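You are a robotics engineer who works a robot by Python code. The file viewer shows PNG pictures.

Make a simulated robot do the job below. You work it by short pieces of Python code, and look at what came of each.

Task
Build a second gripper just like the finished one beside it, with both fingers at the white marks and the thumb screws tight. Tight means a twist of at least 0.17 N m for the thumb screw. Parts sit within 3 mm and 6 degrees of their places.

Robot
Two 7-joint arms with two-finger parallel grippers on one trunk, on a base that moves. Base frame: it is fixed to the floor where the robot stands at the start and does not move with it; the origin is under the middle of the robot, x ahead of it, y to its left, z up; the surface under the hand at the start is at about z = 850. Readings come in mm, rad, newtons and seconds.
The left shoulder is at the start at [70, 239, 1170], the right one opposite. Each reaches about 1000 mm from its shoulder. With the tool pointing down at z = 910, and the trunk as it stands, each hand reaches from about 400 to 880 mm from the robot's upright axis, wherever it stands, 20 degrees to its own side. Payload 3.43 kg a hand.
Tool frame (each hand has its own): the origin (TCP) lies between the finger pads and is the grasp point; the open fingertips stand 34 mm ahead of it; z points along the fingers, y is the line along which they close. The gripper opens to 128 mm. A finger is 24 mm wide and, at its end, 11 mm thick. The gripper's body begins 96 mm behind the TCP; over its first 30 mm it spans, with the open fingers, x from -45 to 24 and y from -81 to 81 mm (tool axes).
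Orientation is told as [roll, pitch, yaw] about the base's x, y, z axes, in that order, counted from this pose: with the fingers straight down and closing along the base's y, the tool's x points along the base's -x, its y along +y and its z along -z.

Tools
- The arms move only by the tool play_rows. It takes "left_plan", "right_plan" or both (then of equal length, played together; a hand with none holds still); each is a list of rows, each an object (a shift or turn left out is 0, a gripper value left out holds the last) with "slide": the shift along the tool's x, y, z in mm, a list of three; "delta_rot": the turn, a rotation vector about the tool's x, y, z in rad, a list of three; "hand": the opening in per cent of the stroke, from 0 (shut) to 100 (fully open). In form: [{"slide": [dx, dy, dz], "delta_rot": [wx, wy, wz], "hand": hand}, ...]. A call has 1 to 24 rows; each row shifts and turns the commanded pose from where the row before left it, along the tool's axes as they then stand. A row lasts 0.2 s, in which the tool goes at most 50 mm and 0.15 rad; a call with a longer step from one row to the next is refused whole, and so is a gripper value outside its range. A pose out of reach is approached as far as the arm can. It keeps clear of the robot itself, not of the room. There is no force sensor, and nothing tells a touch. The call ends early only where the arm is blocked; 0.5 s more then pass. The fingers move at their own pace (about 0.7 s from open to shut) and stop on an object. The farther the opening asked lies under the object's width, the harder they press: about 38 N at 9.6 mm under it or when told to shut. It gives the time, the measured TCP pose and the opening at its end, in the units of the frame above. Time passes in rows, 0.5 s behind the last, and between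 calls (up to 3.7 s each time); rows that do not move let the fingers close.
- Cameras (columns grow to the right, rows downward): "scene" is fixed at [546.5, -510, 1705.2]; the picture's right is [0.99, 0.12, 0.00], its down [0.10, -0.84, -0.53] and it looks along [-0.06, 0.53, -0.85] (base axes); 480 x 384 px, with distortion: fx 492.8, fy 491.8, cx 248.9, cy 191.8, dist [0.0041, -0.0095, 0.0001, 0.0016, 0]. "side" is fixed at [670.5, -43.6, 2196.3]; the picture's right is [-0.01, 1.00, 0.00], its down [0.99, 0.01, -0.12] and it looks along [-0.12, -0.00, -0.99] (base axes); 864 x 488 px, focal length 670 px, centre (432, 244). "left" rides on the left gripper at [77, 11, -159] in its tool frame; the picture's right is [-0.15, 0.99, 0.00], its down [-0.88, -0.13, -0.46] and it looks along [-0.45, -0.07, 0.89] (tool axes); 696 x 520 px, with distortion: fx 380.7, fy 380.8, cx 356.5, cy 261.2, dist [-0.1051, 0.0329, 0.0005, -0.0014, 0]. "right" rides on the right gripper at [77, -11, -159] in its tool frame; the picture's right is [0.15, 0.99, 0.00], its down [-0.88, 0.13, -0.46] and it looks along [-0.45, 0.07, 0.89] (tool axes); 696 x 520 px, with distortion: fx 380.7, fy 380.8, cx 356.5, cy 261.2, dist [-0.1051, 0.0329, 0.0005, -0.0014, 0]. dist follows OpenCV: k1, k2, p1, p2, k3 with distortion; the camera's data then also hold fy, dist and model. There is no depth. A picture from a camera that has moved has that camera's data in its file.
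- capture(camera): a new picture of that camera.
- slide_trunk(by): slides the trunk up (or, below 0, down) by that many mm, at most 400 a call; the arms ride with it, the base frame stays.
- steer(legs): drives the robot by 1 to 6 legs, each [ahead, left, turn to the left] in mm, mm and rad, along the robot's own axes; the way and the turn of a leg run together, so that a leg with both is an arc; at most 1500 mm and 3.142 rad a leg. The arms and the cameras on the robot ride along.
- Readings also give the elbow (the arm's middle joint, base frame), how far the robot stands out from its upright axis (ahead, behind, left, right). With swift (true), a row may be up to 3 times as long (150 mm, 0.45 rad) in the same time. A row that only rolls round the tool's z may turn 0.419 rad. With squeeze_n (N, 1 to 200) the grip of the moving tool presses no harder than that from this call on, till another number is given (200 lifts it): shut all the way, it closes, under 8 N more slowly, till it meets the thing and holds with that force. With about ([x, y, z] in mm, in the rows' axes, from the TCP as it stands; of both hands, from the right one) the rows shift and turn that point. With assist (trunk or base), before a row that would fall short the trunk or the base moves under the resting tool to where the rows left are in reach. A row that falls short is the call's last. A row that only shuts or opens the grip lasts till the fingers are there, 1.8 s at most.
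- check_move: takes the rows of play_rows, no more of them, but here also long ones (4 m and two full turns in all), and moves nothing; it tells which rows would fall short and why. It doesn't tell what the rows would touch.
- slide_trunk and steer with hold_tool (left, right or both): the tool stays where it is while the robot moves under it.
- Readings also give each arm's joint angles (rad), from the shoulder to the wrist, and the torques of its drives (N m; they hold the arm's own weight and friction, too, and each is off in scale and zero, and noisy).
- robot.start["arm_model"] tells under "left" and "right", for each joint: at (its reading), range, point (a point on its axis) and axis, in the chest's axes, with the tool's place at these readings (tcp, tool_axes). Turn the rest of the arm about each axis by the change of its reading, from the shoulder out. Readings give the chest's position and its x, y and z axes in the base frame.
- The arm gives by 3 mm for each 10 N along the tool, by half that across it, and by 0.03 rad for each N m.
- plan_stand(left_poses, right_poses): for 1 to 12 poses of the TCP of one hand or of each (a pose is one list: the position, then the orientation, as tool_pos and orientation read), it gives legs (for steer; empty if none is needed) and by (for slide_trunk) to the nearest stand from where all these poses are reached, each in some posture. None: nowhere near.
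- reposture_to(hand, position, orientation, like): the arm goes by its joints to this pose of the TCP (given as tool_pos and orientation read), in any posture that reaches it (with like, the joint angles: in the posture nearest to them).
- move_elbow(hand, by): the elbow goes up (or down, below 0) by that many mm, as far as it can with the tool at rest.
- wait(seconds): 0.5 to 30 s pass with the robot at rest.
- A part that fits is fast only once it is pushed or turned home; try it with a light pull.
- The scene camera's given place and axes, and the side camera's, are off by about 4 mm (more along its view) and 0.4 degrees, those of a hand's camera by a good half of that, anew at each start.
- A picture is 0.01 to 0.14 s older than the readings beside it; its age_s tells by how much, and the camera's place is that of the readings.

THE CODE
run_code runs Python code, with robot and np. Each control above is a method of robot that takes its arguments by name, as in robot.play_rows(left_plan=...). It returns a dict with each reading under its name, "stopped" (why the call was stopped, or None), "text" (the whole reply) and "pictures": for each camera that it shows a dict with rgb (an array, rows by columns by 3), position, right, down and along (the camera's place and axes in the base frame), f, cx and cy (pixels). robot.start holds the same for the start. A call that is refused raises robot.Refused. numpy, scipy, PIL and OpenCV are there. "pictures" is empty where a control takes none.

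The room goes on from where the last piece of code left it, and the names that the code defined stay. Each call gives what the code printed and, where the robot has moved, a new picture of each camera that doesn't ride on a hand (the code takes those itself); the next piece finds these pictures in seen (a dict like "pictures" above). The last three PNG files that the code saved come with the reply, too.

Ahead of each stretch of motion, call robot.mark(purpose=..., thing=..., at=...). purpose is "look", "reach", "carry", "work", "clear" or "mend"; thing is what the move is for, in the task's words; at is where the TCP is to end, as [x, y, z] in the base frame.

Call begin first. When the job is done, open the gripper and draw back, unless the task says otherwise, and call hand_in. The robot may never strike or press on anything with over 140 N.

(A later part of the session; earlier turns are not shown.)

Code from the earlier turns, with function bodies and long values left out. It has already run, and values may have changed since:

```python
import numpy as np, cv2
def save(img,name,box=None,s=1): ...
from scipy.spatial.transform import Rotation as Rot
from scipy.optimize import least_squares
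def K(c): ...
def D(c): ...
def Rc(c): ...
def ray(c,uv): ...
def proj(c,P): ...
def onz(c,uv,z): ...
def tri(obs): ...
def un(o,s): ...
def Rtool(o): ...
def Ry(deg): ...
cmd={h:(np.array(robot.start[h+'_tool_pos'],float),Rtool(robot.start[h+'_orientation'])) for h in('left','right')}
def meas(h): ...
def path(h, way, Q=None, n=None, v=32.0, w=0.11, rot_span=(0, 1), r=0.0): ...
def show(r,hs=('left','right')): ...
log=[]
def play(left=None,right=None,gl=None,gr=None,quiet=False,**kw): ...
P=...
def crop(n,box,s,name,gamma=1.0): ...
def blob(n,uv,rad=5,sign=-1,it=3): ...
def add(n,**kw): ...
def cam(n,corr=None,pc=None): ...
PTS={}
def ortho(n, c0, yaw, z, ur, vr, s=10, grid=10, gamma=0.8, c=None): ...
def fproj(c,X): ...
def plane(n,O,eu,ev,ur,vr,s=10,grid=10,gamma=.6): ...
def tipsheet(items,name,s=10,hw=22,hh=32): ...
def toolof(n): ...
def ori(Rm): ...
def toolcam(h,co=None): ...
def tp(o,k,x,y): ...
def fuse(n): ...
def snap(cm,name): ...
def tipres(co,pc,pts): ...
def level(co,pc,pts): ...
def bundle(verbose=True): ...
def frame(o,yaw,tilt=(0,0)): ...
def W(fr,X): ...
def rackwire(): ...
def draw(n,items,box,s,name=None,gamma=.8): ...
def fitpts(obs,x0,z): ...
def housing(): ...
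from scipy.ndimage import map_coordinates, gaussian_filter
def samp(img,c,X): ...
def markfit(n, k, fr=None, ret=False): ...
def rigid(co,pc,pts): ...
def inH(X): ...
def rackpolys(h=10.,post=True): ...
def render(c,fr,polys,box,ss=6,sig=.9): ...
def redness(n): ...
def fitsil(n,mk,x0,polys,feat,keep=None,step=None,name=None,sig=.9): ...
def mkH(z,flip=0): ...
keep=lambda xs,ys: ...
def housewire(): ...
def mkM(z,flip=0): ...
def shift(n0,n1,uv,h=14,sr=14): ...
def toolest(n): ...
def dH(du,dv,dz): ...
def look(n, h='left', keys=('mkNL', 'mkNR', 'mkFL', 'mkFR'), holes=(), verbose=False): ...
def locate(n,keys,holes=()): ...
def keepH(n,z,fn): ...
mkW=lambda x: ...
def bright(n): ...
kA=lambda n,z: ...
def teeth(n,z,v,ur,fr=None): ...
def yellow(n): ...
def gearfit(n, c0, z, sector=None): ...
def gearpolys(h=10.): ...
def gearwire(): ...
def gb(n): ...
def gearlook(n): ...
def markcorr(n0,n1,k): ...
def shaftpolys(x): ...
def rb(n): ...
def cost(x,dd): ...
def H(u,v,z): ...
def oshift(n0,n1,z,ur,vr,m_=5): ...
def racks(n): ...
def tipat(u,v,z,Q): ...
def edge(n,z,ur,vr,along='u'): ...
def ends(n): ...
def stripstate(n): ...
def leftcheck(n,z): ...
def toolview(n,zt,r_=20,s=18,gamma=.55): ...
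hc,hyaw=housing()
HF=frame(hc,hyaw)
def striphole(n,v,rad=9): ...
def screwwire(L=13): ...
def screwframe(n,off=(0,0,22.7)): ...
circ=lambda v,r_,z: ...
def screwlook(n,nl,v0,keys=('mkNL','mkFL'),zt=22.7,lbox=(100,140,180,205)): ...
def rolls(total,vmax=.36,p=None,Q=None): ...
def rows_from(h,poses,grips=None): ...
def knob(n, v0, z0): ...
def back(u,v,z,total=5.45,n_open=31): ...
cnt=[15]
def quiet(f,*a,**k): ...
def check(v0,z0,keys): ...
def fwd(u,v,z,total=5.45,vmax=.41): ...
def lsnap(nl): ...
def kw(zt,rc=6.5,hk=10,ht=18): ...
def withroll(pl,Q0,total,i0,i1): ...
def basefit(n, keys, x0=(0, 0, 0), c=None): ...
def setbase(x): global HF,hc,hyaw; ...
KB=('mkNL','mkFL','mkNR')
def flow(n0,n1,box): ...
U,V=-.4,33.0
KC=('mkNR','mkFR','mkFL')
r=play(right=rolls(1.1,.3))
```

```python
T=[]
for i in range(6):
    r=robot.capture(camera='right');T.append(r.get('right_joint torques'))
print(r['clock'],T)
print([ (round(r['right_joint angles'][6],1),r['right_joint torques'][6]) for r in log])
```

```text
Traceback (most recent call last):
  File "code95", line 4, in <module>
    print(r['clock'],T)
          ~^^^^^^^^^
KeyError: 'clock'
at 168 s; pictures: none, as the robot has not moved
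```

```python
L=[(r['clock'],round(r['right_joint angles'][6],1),r['right_joint torques'][6]) for r in log if 'right_joint torques' in r]
print(L)
idle=np.array([t for c,j,t in L if c<113 or 114.5<c<165]);print(idle.mean(),idle.std(),len(idle))
def flats(n,zt=21.3,lim=40):
    c=cam(n);p,Rm=toolest(n);im=gaussian_filter(P[n]['rgb'].astype(float),(.6,.6,0))
    th=np.radians(np.arange(-lim,lim+1,1.));rs=np.arange(9,15,.05);T,Rr=np.meshgrid(th,rs)
    ex,ey=-Rm[:,0],Rm[:,1];o=p+Rm[:,2]*zt;X=o+(Rr*np.cos(T))[...,None]*ex+(Rr*np.sin(T))[...,None]*ey
    I=np.stack([samp(im[...,k],c,X) for k in range(3)],-1);g=gaussian_filter(np.linalg.norm(np.gradient(I,axis=0),axis=-1),(3,0))
    rr=rs[g.argmax(0)]
    def f(x):
        ph=(th-x[2]+np.pi/14)%(2*np.pi/14)-np.pi/14
        return (x[0]*np.cos(th)+x[1]*np.sin(th)+x[3]*np.cos(np.pi/14)/np.cos(ph)-rr)
    s=min((least_squares(f,[0,0,a,11.9],loss='soft_l1',f_scale=.1) for a in np.radians([-9,-3,3,9])),key=lambda s:s.cost)
    print(n,'x',s.x[[0,1,3]].round(2),'flat %.1f'%((np.degrees(s.x[2])+12.857)%25.714-12.857),'rms %.2f'%np.std(s.fun))
for n in ('rE','rF','rG','r25','r26','r27','r28','r29','r30','r31','rH','rI'): flats(n)
```

```text
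[(3.7, -2.3, 0.1), (5.6, -2.3, 0.1), (8.0, -2.3, 0.1), (9.6, -2.3, 0.15), (12.9, -2.3, 0.06), (14.1, -2.3, 0.14), (14.8, -2.3, 0.17), (15.4, -2.3, 0.22), (18.9, -2.3, 0.12), (20.1, -2.3, 0.13), (24.0, -2.3, 0.13), (25.1, -2.3, 0.08), (25.7, -2.3, 0.07), (29.9, -2.3, 0.17), (31.5, -2.3, 0.13), (35.4, -2.3, 0.16), (36.3, -2.3, 0.03), (37.3, -2.3, 0.11), (38.1, -2.3, 0.05), (39.3, -2.3, 0.09), (40.6, -2.3, 0.1), (43.2, -2.3, 0.11), (44.0, -2.3, 0.08), (45.5, -2.3, 0.21), (47.3, -2.3, 0.17), (48.4, -2.3, 0.21), (53.6, -1.8, 0.18), (55.4, -1.8, 0.16), (58.6, -1.7, 0.21), (59.3, -1.7, 0.05), (60.5, -1.7, 0.17), (61.2, -1.7, 0.17), (61.8, -1.7, 0.14), (66.1, -2.7, 0.31), (67.4, -2.7, 0.16), (71.6, -2.7, 0.09), (72.7, -2.7, 0.15), (74.1, -2.7, 0.11), (78.5, 2.8, 0.09), (83.3, -2.7, 0.2), (87.0, 2.8, 0.11), (91.8, -2.7, 0.13), (95.6, 2.8, 0.12), (100.6, -2.7, 0.18), (104.5, 2.8, 0.2), (109.3, -2.7, 0.15), (113.1, 2.8, 0.39), (114.3, 2.9, 0.42), (114.8, 2.9, 0.21), (120.2, -0.0, 0.29), (121.6, -0.0, 0.22), (126.8, -2.9, 0.15), (127.3, -2.9, 0.24), (128.4, -2.9, 0.17), (129.2, -2.9, 0.14), (132.9, 2.8, 0.19), (138.0, -2.7, 0.12), (141.7, 2.8, 0.15), (146.9, -2.7, 0.18), (150.6, 2.8, 0.16), (155.4, -2.8, 0.17), (159.1, 2.8, 0.22), (164.1, -2.7, 0.24), (166.6, 0.1, 0.33), (168.1, 1.2, 0.36)]
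0.1495081967213115 0.056319528381157946 61
rE x [ 0.15 -0.18 12.08] flat 0.1 rms 0.12
rF x [ 0.58 -0.28 11.7 ] flat -1.1 rms 0.12
rG x [ 3.09 -0.43  9.23] flat 2.1 rms 0.29
r25 x [ 0.54  0.1  11.88] flat -1.1 rms 0.10
r26 x [ 0.58  0.02 12.05] flat -0.9 rms 0.24
r27 x [ 1.03  0.2  11.95] flat -7.6 rms 0.10
r28 x [ 3.21 -0.62  9.84] flat -1.6 rms 0.84
r29 x [ 2.73  0.28 11.26] flat 3.2 rms 0.15
r30 x [ 3.35 -0.46 10.53] flat 3.1 rms 0.27
r31 x [ 1.37  0.11 10.94] flat -0.4 rms 0.66
rH x [-3.03 -0.21 14.95] flat -3.4 rms 0.52
rI x [ 0.75  0.07 11.42] flat 1.2 rms 0.21
at 168 s; pictures: none, as the robot has not moved
```

```python
p,Q=cmd['right']
pr=[(p,Q)]+[(p,Q@Rot.from_rotvec([0,0,a]).as_matrix()) for a in (.075,.15,.225)]
r=play(right=pr,gr=[0,None,None,None],squeeze_n=21)
snap('right','rJ');flats('rI');flats('rJ')
for n in('rI','rJ'): basefit(n,('mkFR','mkFL'),(1.4,0,-.6))
save(np.hstack([toolview('rI',21),toolview('rJ',21)]),'a.png')
save(P['rJ']['rgb'],'b.png',(200,100,520,400),3)
```

```text
right t 169.3 pos [654.7 -68.2 953.1] ori [  0.23  -0.06 166.96] w 23.4 err [-0.59 -0.25  1.63] rerr [-0.21  0.11  0.74] 
  q [ 1.67  0.36 -1.64  1.51 -1.48  1.54  1.37] tau [22.47  0.09  4.4  -1.32 -0.92 -0.05  0.35]
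rI x [ 0.75  0.07 11.42] flat 1.2 rms 0.21
rJ x [ 0.39  0.1  11.85] flat 0.1 rms 0.09
rI base [-0.07  0.19  0.4 ] res 0.13 hand yaw 179.26
rJ base [ 0.9  -1.46 -1.12] res 0.02 hand yaw 166.90
at 169 s; pictures: scene, side, a.png, b.png
```

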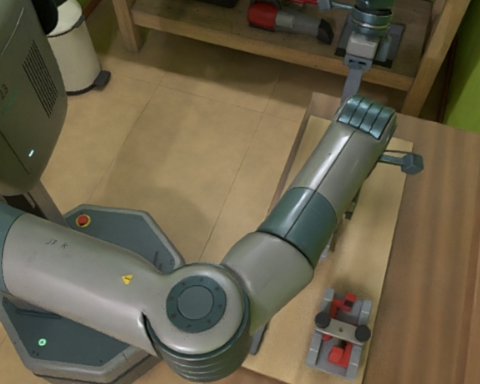

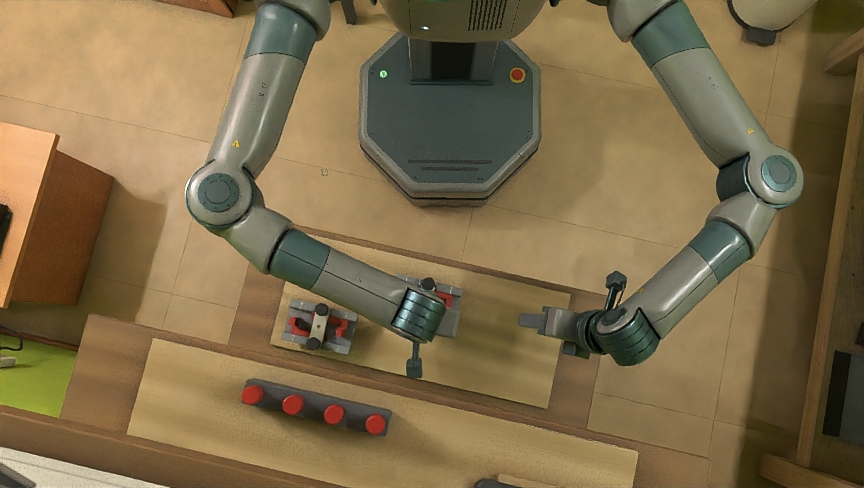

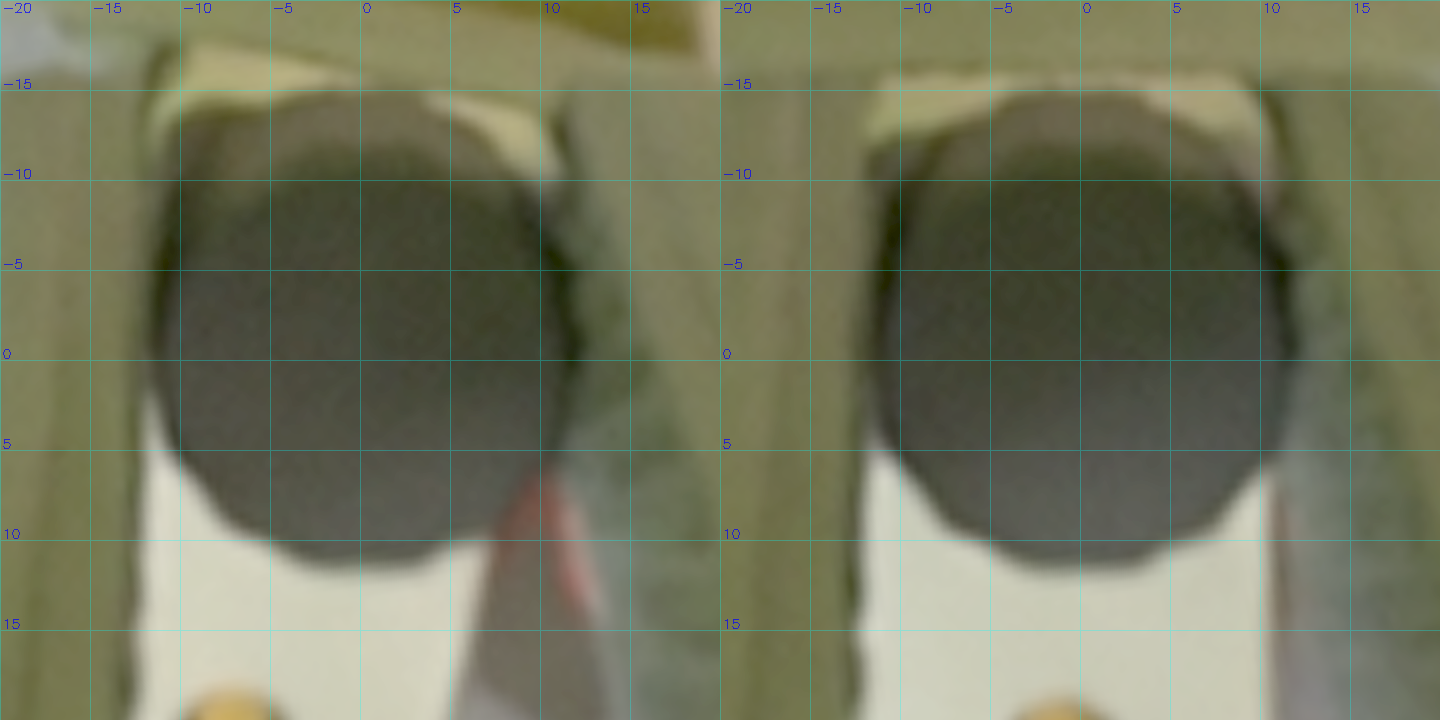

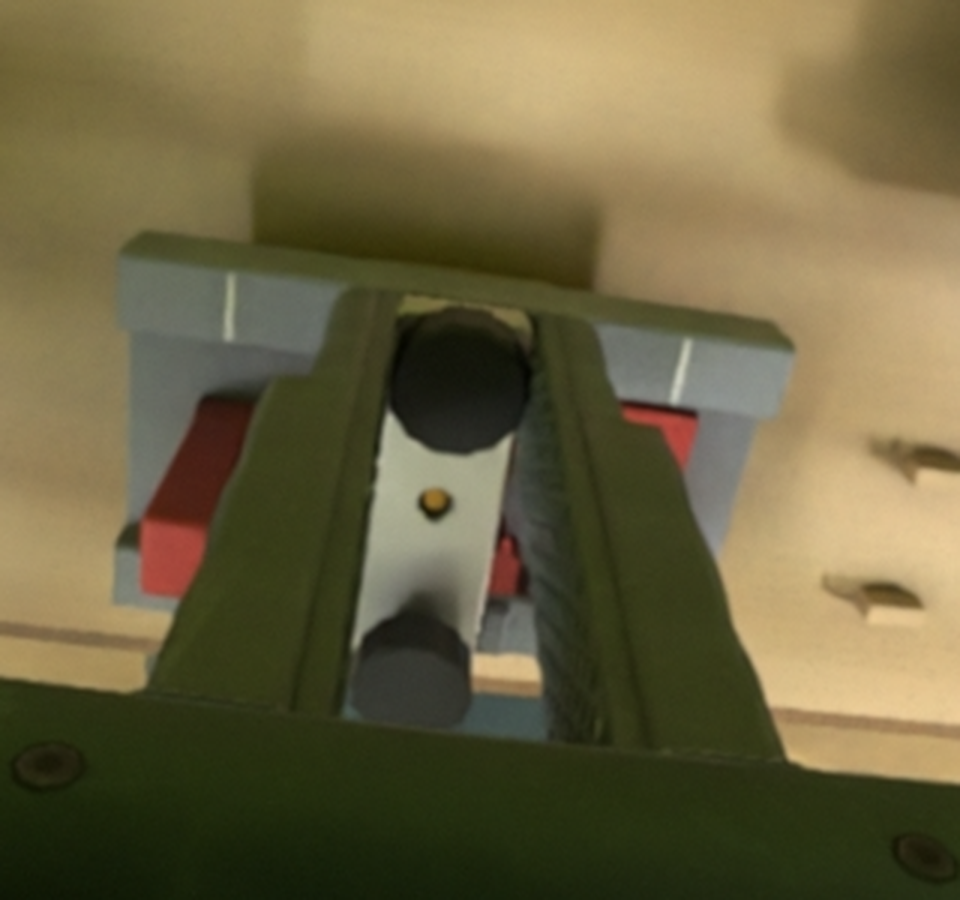

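```python
p,Q=cmd['right']
pr=[(p,Q@Rot.from_rotvec([0,0,a]).as_matrix()) for a in (.075,.15,.225)]
r=play(right=pr)
print([x['right_joint angles'][6] for x in log[-4:]])
snap('right','rK');flats('rJ');flats('rK')
for n in('rJ','rK'): basefit(n,('mkFR','mkFL'),(1.4,0,-.6))
save(np.hstack([toolview('rJ',21),toolview('rK',21)]),'a.png')
save(P['rK']['rgb'],'b.png',(200,100,520,400),3)
```

```text
right t 170.4 pos [654.4 -68.2 953.1] ori [  0.17   0.11 154.01] w 23.4 err [-0.89 -0.25  1.63] rerr [-0.2  -0.03  0.68] 
  q [ 1.67  0.36 -1.65  1.52 -1.48  1.54  1.6 ] tau [21.54 -0.12  4.65  0.27 -0.05 -0.32  0.47]
[0.059, 1.155, 1.374, 1.602]
rJ x [ 0.39  0.1  11.85] flat 0.1 rms 0.09
rK x [ 0.63  0.13 11.64] flat 0.3 rms 0.10
rJ base [ 0.9  -1.46 -1.12] res 0.02 hand yaw 166.90
rK base [ 0.75 -1.02 -1.02] res 0.25 hand yaw 153.98
at 170 s; pictures: scene, side, a.png, b.png
```

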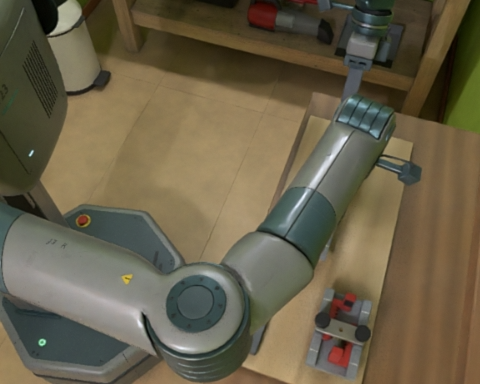

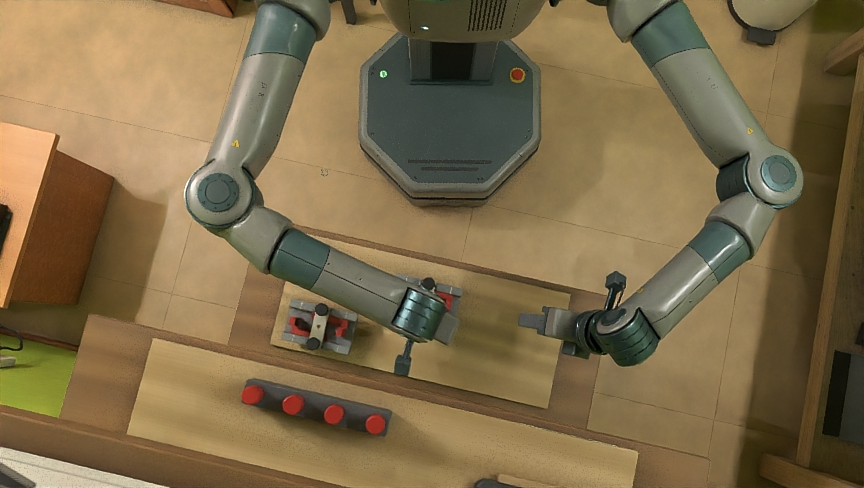

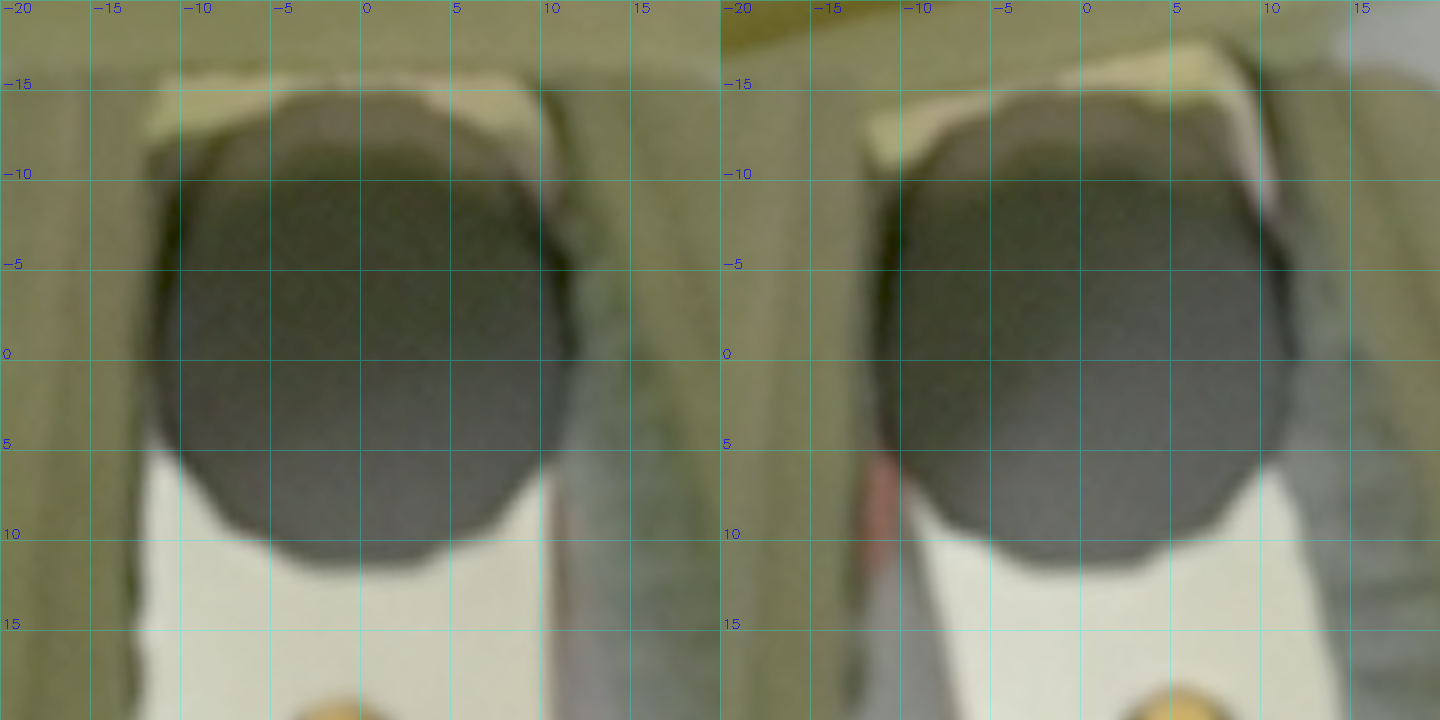

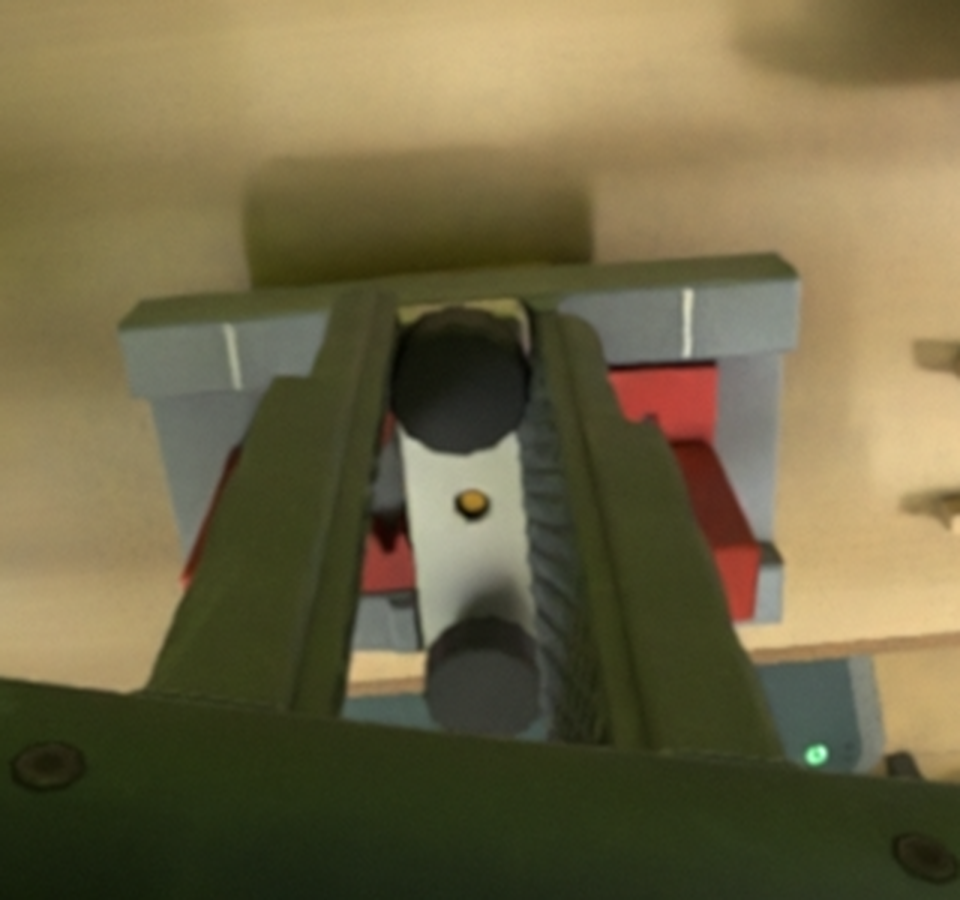

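```python
r=play(right=rolls(.673,.2))
snap('right','rL');flats('rK');flats('rL')
for n in('rK','rL'): basefit(n,('mkFR','mkFL'),(1.4,0,-.6))
save(np.hstack([toolview('rK',21),toolview('rL',21)]),'a.png')
save(P['rL']['rgb'],'b.png',(200,100,520,400),3)
```

```text
right t 171.8 pos [654.3 -68.5 953. ] ori [  0.29   0.34 115.22] w 23.4 err [-0.99 -0.55  1.53] rerr [-0.43  0.11  0.45] 
  q [ 1.7   0.36 -1.69  1.51 -1.45  1.51  2.27] tau [20.24 -1.22  5.41 -0.86 -0.22 -1.06  0.48]
rK x [ 0.63  0.13 11.64] flat 0.3 rms 0.10
rL x [-3.72  0.05 15.51] flat 5.1 rms 0.39
rK base [ 0.75 -1.02 -1.02] res 0.25 hand yaw 153.98
rL base [-2.47 -2.85  0.06] res 5.48 hand yaw 115.21
at 172 s; pictures: scene, side, a.png, b.png
```

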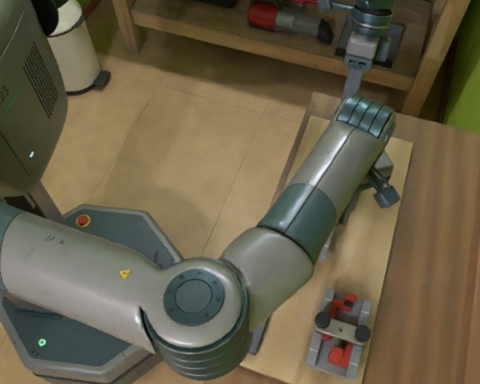

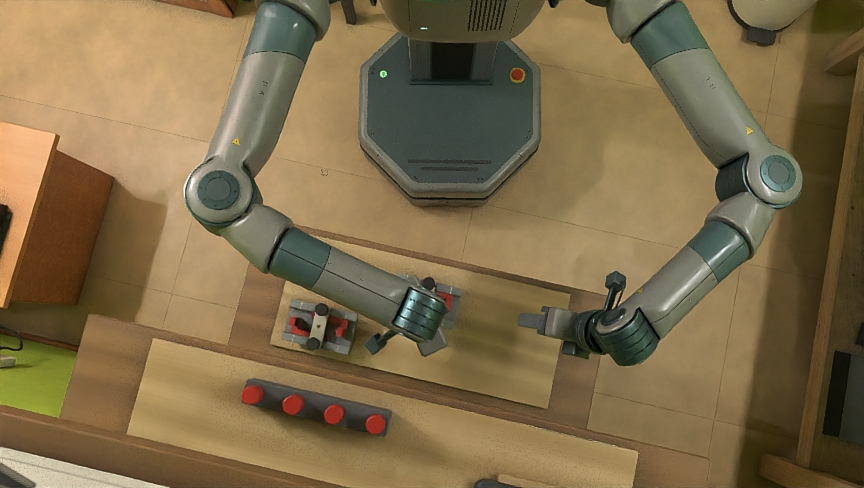

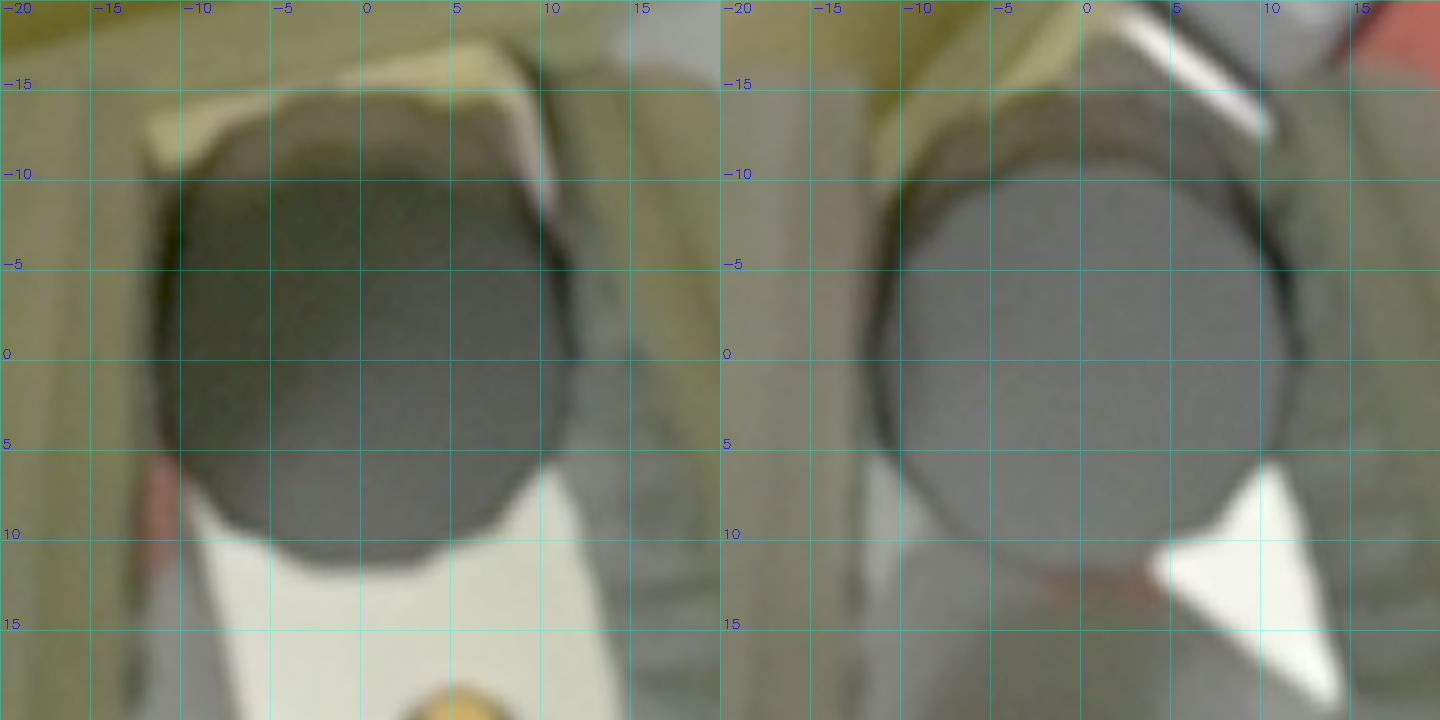

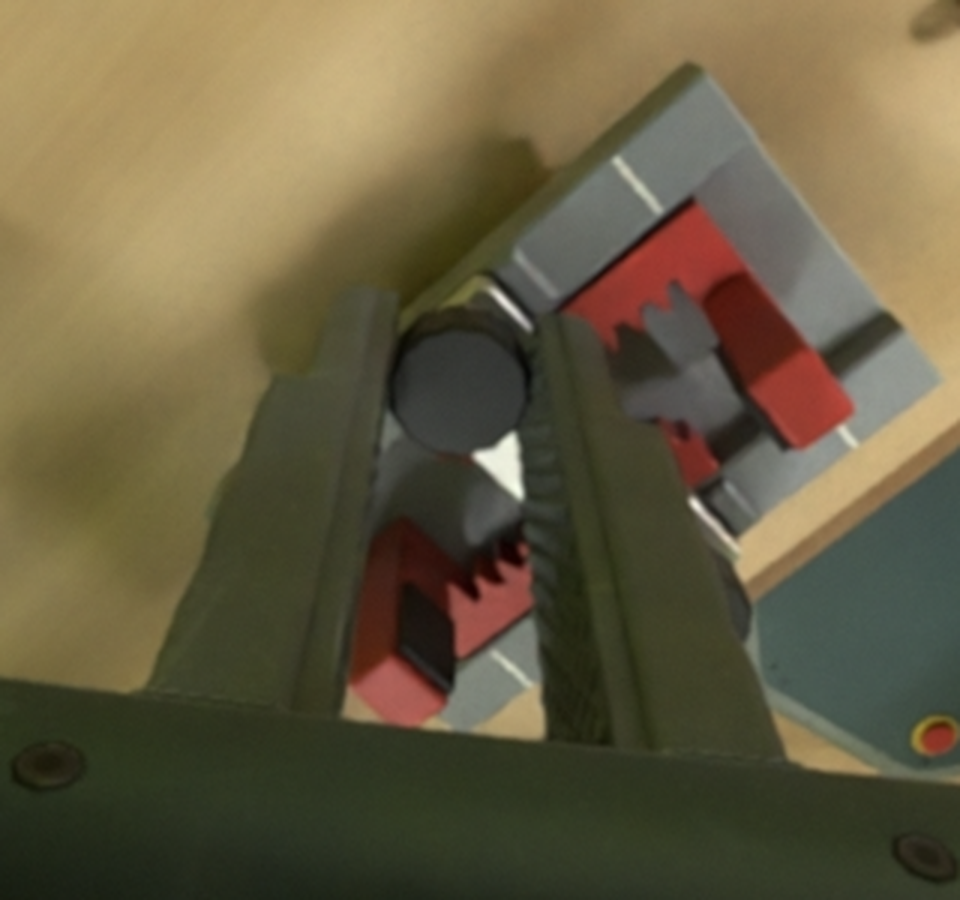

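```python
k0=[k for k in log[-1] if 'right' in k];print(k0)
for r in log:
    if 74<r['clock']<116 or r['clock']>129:
        print(r['clock'],'yaw %.2f'%np.degrees(r['right_orientation'][2]) if 'right_orientation' in r else '',r['right_joint angles'],r['right_joint torques'][6],r['right_grip_width'])
names=[n for n in P if n[0]=='r'];print(names)
```

```text
['right_tool_pos', 'right_orientation', 'right_grip_width', 'right_joint angles', 'right_joint torques', 'right_elbow', "right joints allow a turn about the tool's z of"]
74.1 yaw 50.13 [1.639, 0.401, -1.609, 1.751, -1.52, 1.545, -2.669] 0.11 23.7
78.5 yaw 97.80 [1.77, 0.386, -1.784, 1.74, -1.412, 1.401, 2.758] 0.09 23.7
83.3 yaw 50.13 [1.644, 0.4, -1.604, 1.742, -1.51, 1.553, -2.676] 0.2 23.7
87.0 yaw 97.57 [1.763, 0.391, -1.768, 1.749, -1.424, 1.412, 2.768] 0.11 23.7
91.8 yaw 50.19 [1.628, 0.401, -1.588, 1.747, -1.524, 1.564, -2.674] 0.13 23.8
95.6 yaw 97.69 [1.756, 0.389, -1.763, 1.747, -1.429, 1.422, 2.768] 0.12 23.8
100.6 yaw 50.08 [1.635, 0.398, -1.59, 1.742, -1.518, 1.566, -2.67] 0.18 23.8
104.5 yaw 97.75 [1.744, 0.391, -1.751, 1.747, -1.438, 1.426, 2.77] 0.2 23.8
109.3 yaw 49.90 [1.621, 0.4, -1.59, 1.745, -1.531, 1.559, -2.669] 0.15 23.8
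113.1 yaw 98.09 [1.738, 0.387, -1.749, 1.747, -1.445, 1.431, 2.768] 0.39 23.7
114.3 yaw 90.30 [1.742, 0.389, -1.752, 1.747, -1.443, 1.428, 2.901] 0.42 23.5
114.8 yaw 89.73 [1.742, 0.389, -1.752, 1.744, -1.44, 1.429, 2.906] 0.21 38.7
129.2 yaw 49.96 [1.63, 0.372, -1.566, 1.52, -1.52, 1.593, -2.864] 0.14 23.8
132.9 yaw 86.40 [1.71, 0.358, -1.702, 1.511, -1.442, 1.501, 2.773] 0.19 23.8
138.0 yaw 38.56 [1.611, 0.365, -1.553, 1.515, -1.541, 1.604, -2.663] 0.12 23.8
141.7 yaw 86.00 [1.726, 0.356, -1.719, 1.511, -1.426, 1.489, 2.78] 0.15 23.8
146.9 yaw 38.79 [1.609, 0.37, -1.555, 1.522, -1.545, 1.6, -2.665] 0.18 23.9
150.6 yaw 86.52 [1.717, 0.36, -1.71, 1.517, -1.436, 1.491, 2.775] 0.16 23.9
155.4 yaw 48.47 [1.614, 0.368, -1.555, 1.517, -1.534, 1.6, -2.838] 0.17 23.7
159.1 yaw 87.61 [1.705, 0.361, -1.698, 1.515, -1.445, 1.499, 2.754] 0.22 23.7
164.1 yaw 42.80 [1.618, 0.368, -1.557, 1.517, -1.536, 1.602, -2.737] 0.24 23.7
166.6 yaw -117.74 [1.656, 0.365, -1.613, 1.513, -1.494, 1.564, 0.059] 0.33 23.7
168.1 yaw 179.22 [1.663, 0.363, -1.639, 1.511, -1.485, 1.541, 1.155] 0.36 23.7
169.3 yaw 166.96 [1.667, 0.365, -1.642, 1.513, -1.482, 1.539, 1.374] 0.35 23.4
170.4 yaw 154.01 [1.67, 0.365, -1.648, 1.518, -1.484, 1.536, 1.602] 0.47 23.4
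171.8 yaw 115.22 [1.698, 0.36, -1.686, 1.513, -1.452, 1.511, 2.274] 0.48 23.4
['r0', 'r1', 'r2', 'r3', 'r4', 'r5', 'r6', 'r7', 'r8', 'r9', 'r10', 'r11', 'r12', 'r13', 'r14', 'r15', 'r16', 'r17', 'r18', 'r19', 'r20', 'r21', 'r22', 'r23', 'r24', 'rA', 'rB', 'rC', 'rD', 'rE', 'rF', 'rG', 'r25', 'r26', 'r27', 'r28', 'r29', 'r30', 'r31', 'rH', 'rI', 'rJ', 'rK', 'rL']
at 172 s; pictures: none, as the robot has not moved
```

```python
p,Q=cmd['right'];end=np.array([585.,-190,1045])
robot.mark(purpose='clear',thing='second thumb screw',at=[float(v) for v in end])
Qe=Q@Rot.from_rotvec([0,0,-np.radians(55)]).as_matrix()
pl=path('right',[p+[0,0,80],end],Qe,n=11,rot_span=(.27,1),r=35)
for q,Rm in pl: print(inH(q).round(1),np.round(ori(Rm),0))
pr=[(p,Q)]+pl
g=[38]+[None]*len(pl)
i=next(k for k,(q,_) in enumerate(pr) if inH(q)[2]>100);g[i]=80
print(g)
rows=rows_from('right',pr,g);print([ (round(np.linalg.norm(x.get('slide',[0])),1),round(np.linalg.norm(x.get('delta_rot',[0])),3)) for x in rows])
print(robot.check_move(right_plan=rows)['text'])
```

```text
[-0.4 33.  59.5] [  0.   0. 115.]
[-0.4 33.  75.7] [  0.   0. 115.]
[-0.5 33.  95.2] [  0.   0. 115.]
[ -6.2  31.2 116. ] [  0.   0. 119.]
[-24.1  25.7 129. ] [  0.   0. 128.]
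[-46.6  18.8 132.1] [  0.   0. 136.]
[-68.8  12.  134.4] [  0.   0. 145.]
[-89.6   5.5 136.5] [  0.   0. 153.]
[-108.2   -0.2  138.3] [  0.   0. 160.]
[-123.6   -4.9  139.9] [  0.   0. 165.]
[-135.    -8.4  141. ] [  0.   0. 170.]
[38, None, None, None, 80, None, None, None, None, None, None, None]
[(np.float64(0.0), np.float64(0.0)), (np.float64(12.0), np.float64(0.0)), (np.float64(16.2), np.float64(0.0)), (np.float64(19.5), np.float64(0.0)), (np.float64(21.6), np.float64(0.082)), (np.float64(22.8), np.float64(0.146)), (np.float64(23.8), np.float64(0.149)), (np.float64(23.3), np.float64(0.146)), (np.float64(21.9), np.float64(0.137)), (np.float64(19.5), np.float64(0.123)), (np.float64(16.2), np.float64(0.102)), (np.float64(12.0), np.float64(0.075))]
every row is in reach
at 172 s; pictures: scene, side
```

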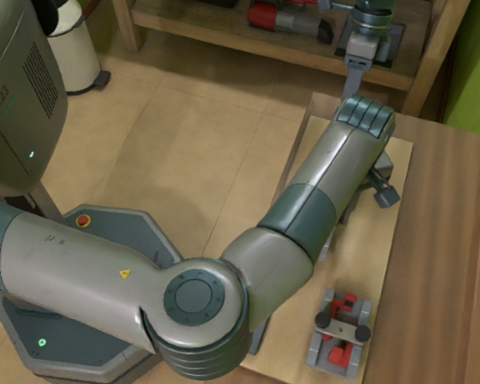

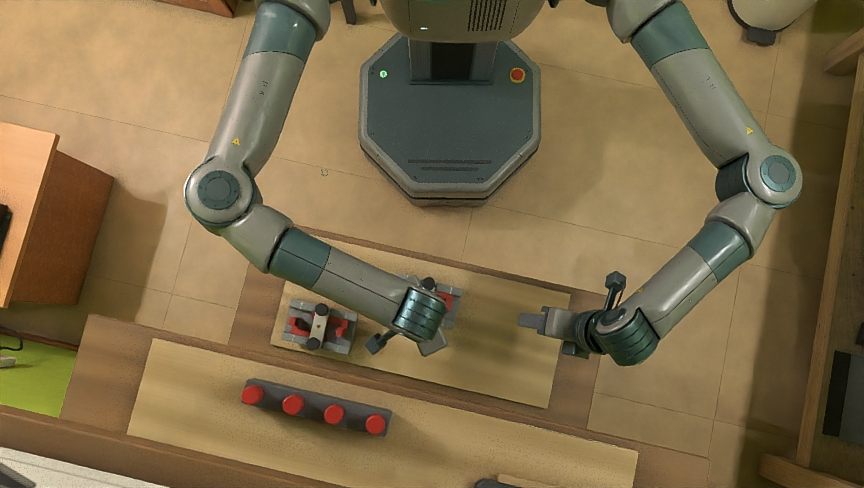

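```python
g=[38]+[None]*len(pl);g[6]=80
r=play(right=pr,gr=g)
snap('right','rZ');lsnap('l50')
save(P['rZ']['rgb'],'a.png',(0,0,696,360),2.2)
save(draw('l50',[],(90,120,280,290),5,None,.8),'b.png')
```

```text
right t 175.7 pos [ 583.8 -190.6 1046.1] ori [ -0.23  -0.17 169.77] w 80.2 err [-1.2 -0.6  1.1] rerr [ 0.26  0.13 -0.  ] 
  q [ 1.79  0.68 -1.54  1.82 -1.36  1.69  1.33] tau [18.67 -1.21  4.77 -0.5   0.04  0.21  0.21]
at 176 s; pictures: scene, side, a.png, b.png
```

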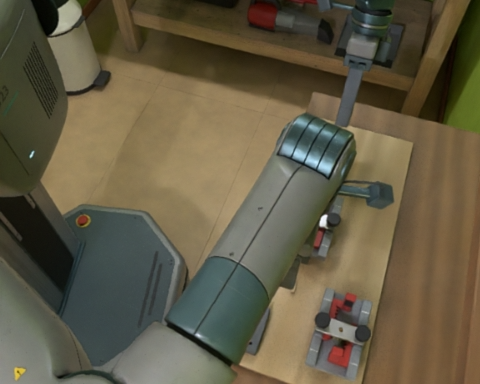

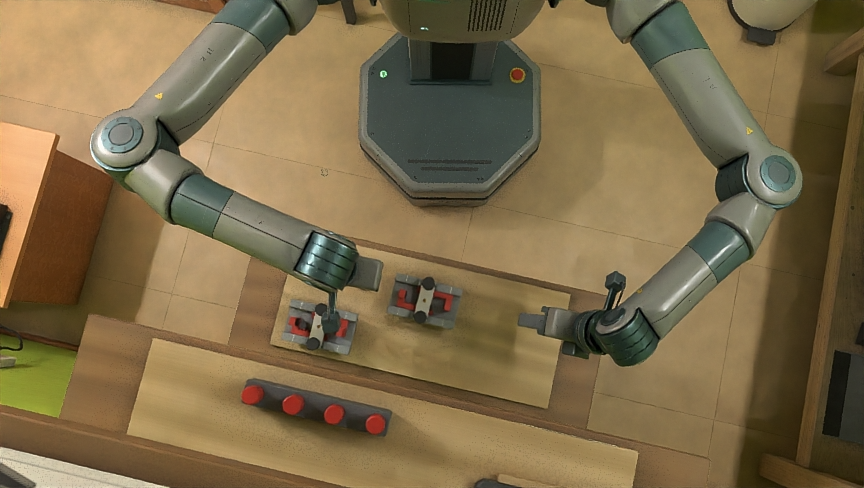

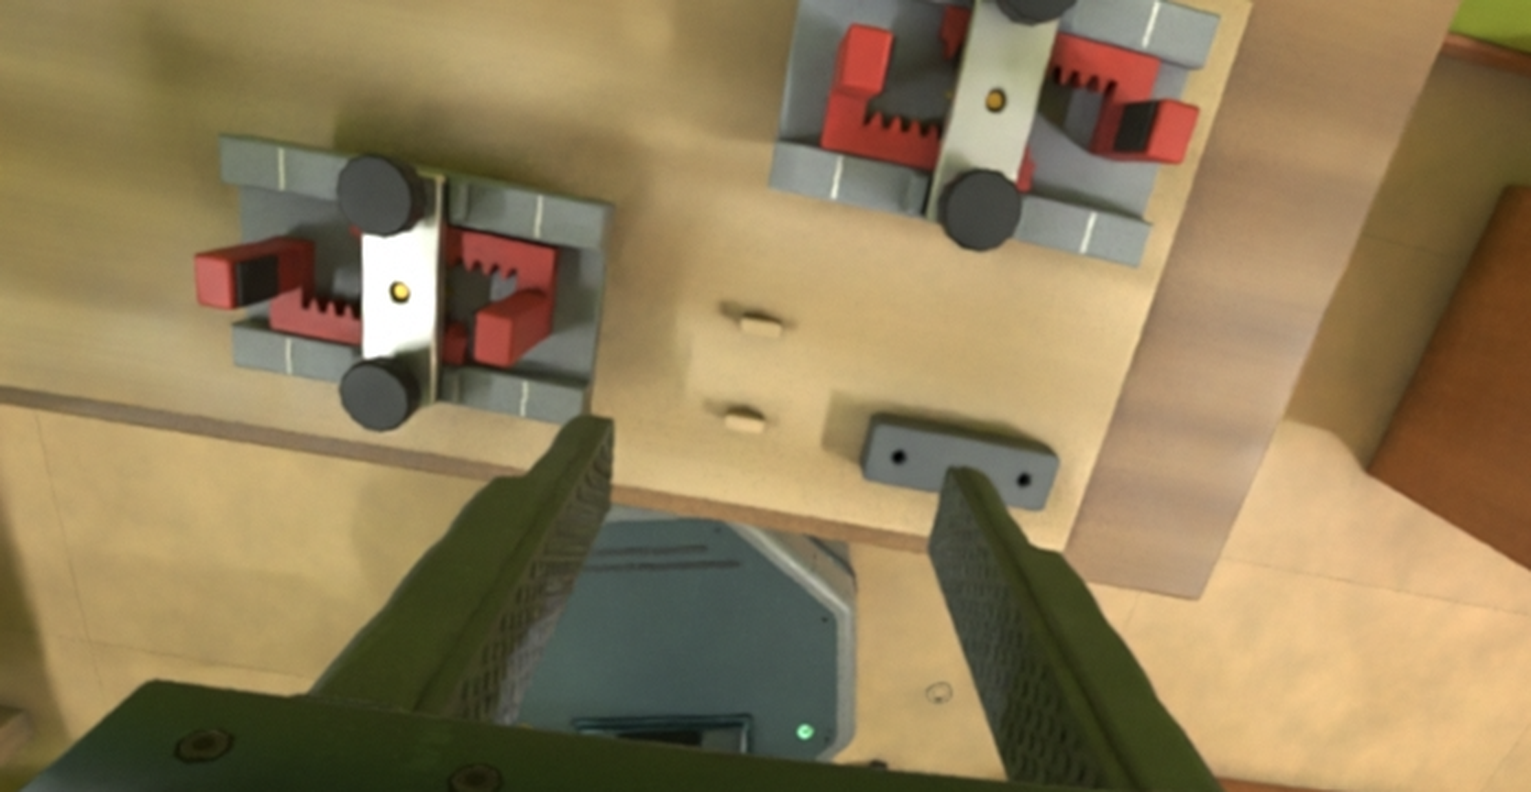

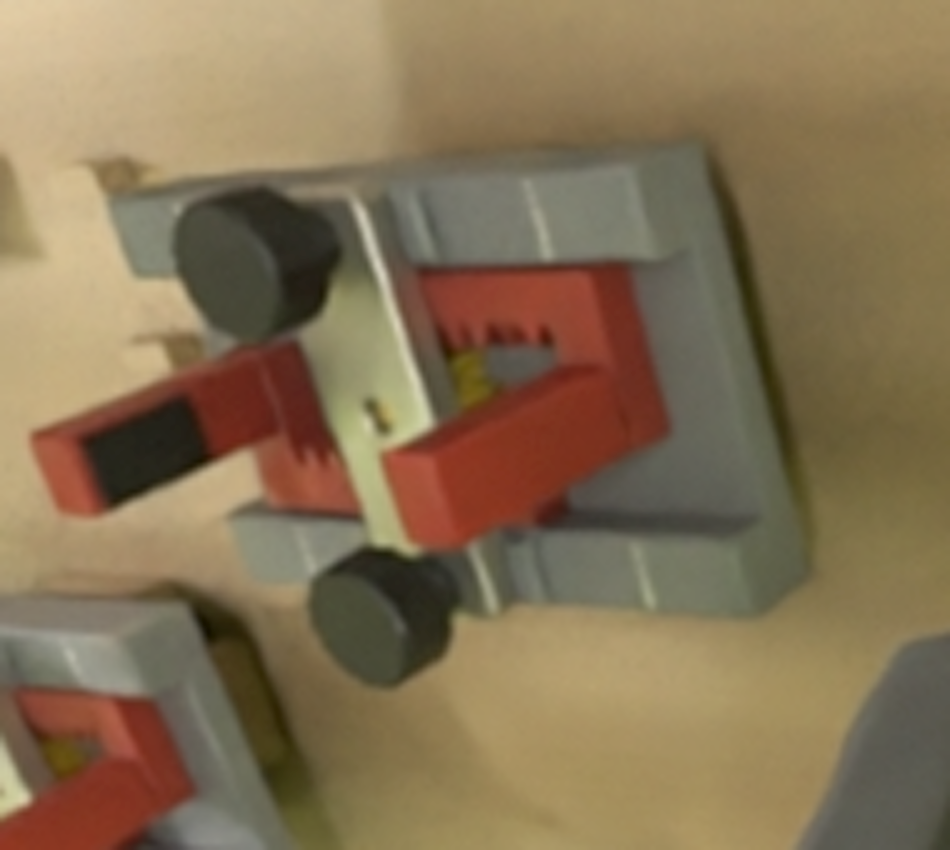

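```python
K4=('mkNL','mkFL','mkNR','mkFR')
x=basefit('rZ',K4,(1,-.5,-1.));setbase(x);locate('rZ',K4)
rect=lambda u0,u1,v0,v1,z:[(u0,v0,z),(u1,v0,z),(u1,v1,z),(u0,v1,z),(u0,v0,z)]
W_=[rect(40,50,-8,8,42),rect(-50,-40,-8,8,42)]
K=[c for v in(32.5,-32.5) for c in circ(v,12,27)]
save(draw('rZ',[(HF,W_,(0,255,255)),(HF,K,(255,255,0))],(80,50,290,205),7,None,.8),'a.png')
s0=robot.start['pictures']['side']['rgb'];s1=seen['side']['rgb']
save(np.vstack([s0,s1]),'b.png')
```

```text
rZ base [ 1.07 -2.63 -1.33] res 0.35 hand yaw 169.74
rZ pc [-0.02  0.07 -0.19 -0.   -0.01 -0.01] res [-0.11  0.34 -0.08 -0.15  0.28 -0.01 -0.09 -0.15] tool [ 583.43 -189.84 1045.82] inH [-134.93   -5.66  141.85] [ -0.21  -0.13 169.74]
at 176 s; pictures: a.png, b.png
```

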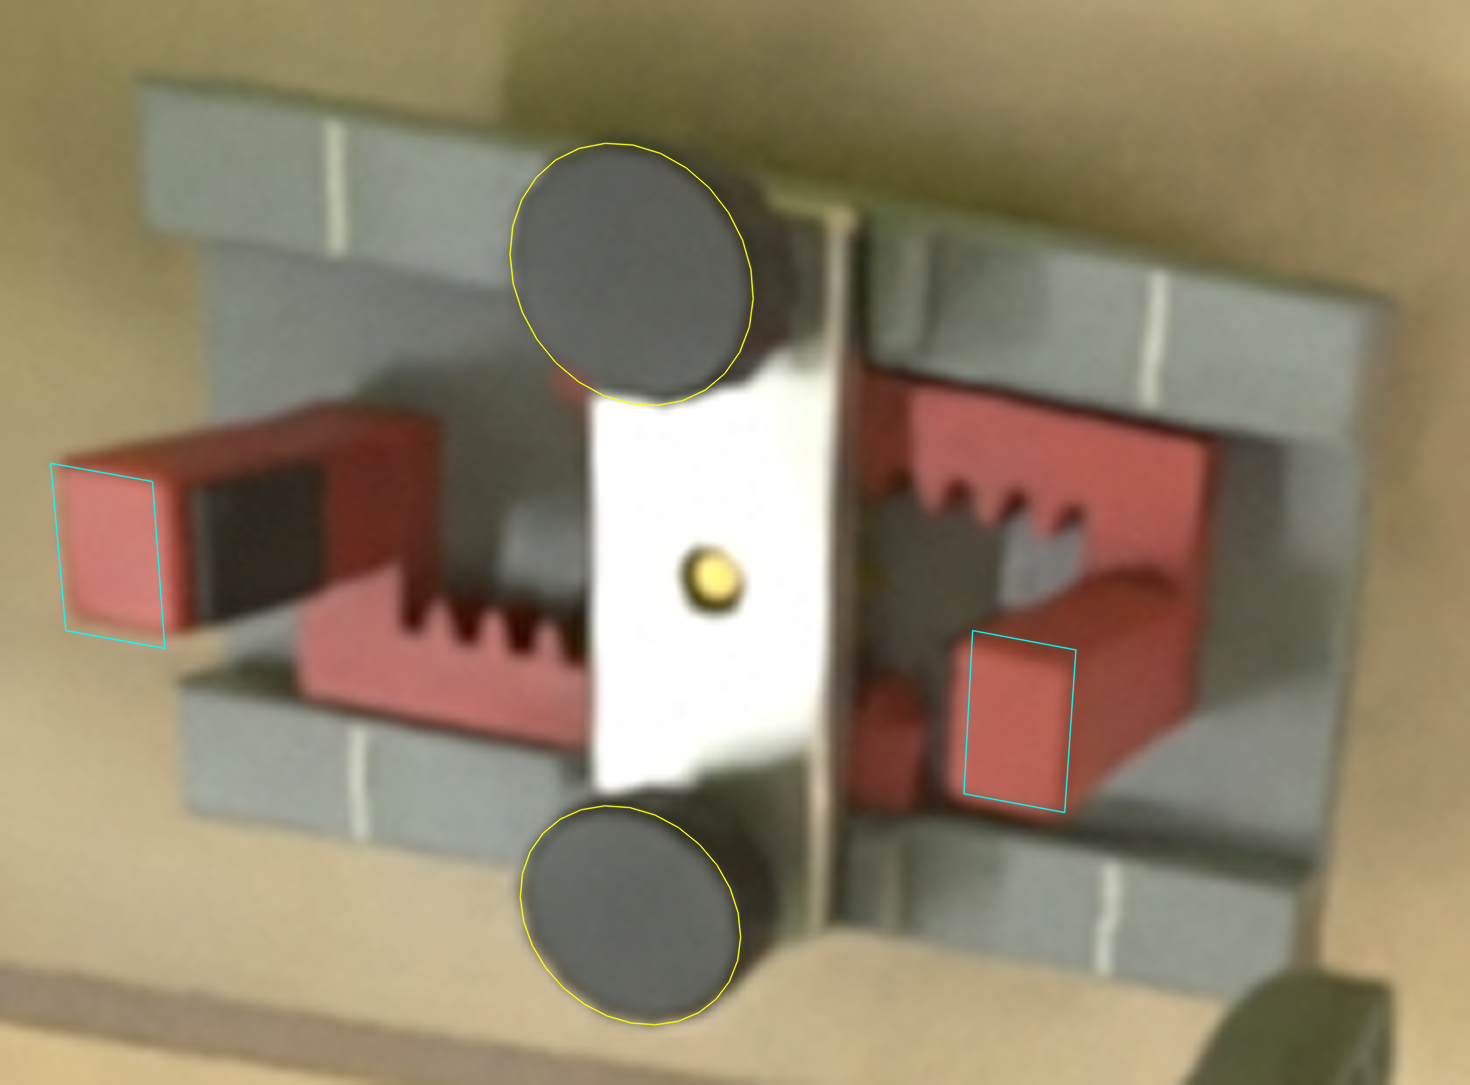

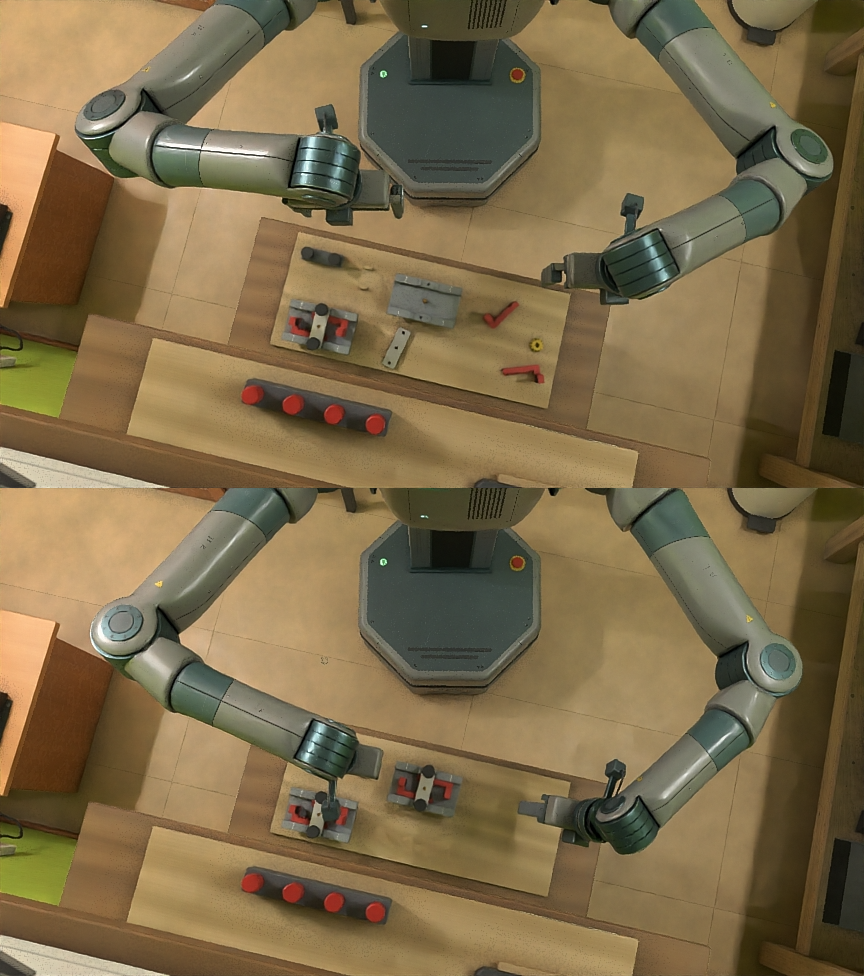

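```python
a=ortho('rZ',hc,hyaw,902,(-70,70),(-42,42),s=8,grid=10)
mm=np.array([PTS[k] for k in('mmNL','mmNR','mmFL','mmFR')]);mc=mm.mean(0);d=(mm[0]-mm[1]+mm[2]-mm[3]);my=np.degrees(np.arctan2(-d[0],d[1]));print(mc,my,hc)
b=ortho('rZ',mc,my,902,(-70,70),(-42,42),s=8,grid=10)
save(np.vstack([a,b]),'a.png')
ends('rZ')
sn=[n for n in P if n[0] in 'sc'];print(sn)
ims=[cv2.resize(P['rZ']['rgb'][295:335,406:446],(400,400),interpolation=cv2.INTER_CUBIC),cv2.resize(s1[152:192,304:344],(400,400),interpolation=cv2.INTER_CUBIC)]
for n in sn:
    if P[n]['rgb'].shape[1]==864: ims.append(cv2.resize(P[n]['rgb'][152:192,304:344],(400,400),interpolation=cv2.INTER_CUBIC))
save(np.hstack(ims[:5]),'b.png')
```

```text
[ 674.29 -262.2   904.03] 167.79792886229032 [620.57 -60.   903.97]
rZ near tip -13.05 near heel 51.4 far tip 17.85 far back v 21.0
['s0', 'c0', 's1', 'c1', 's2', 'c2', 's3', 'c3']
at 176 s; pictures: a.png, b.png
```

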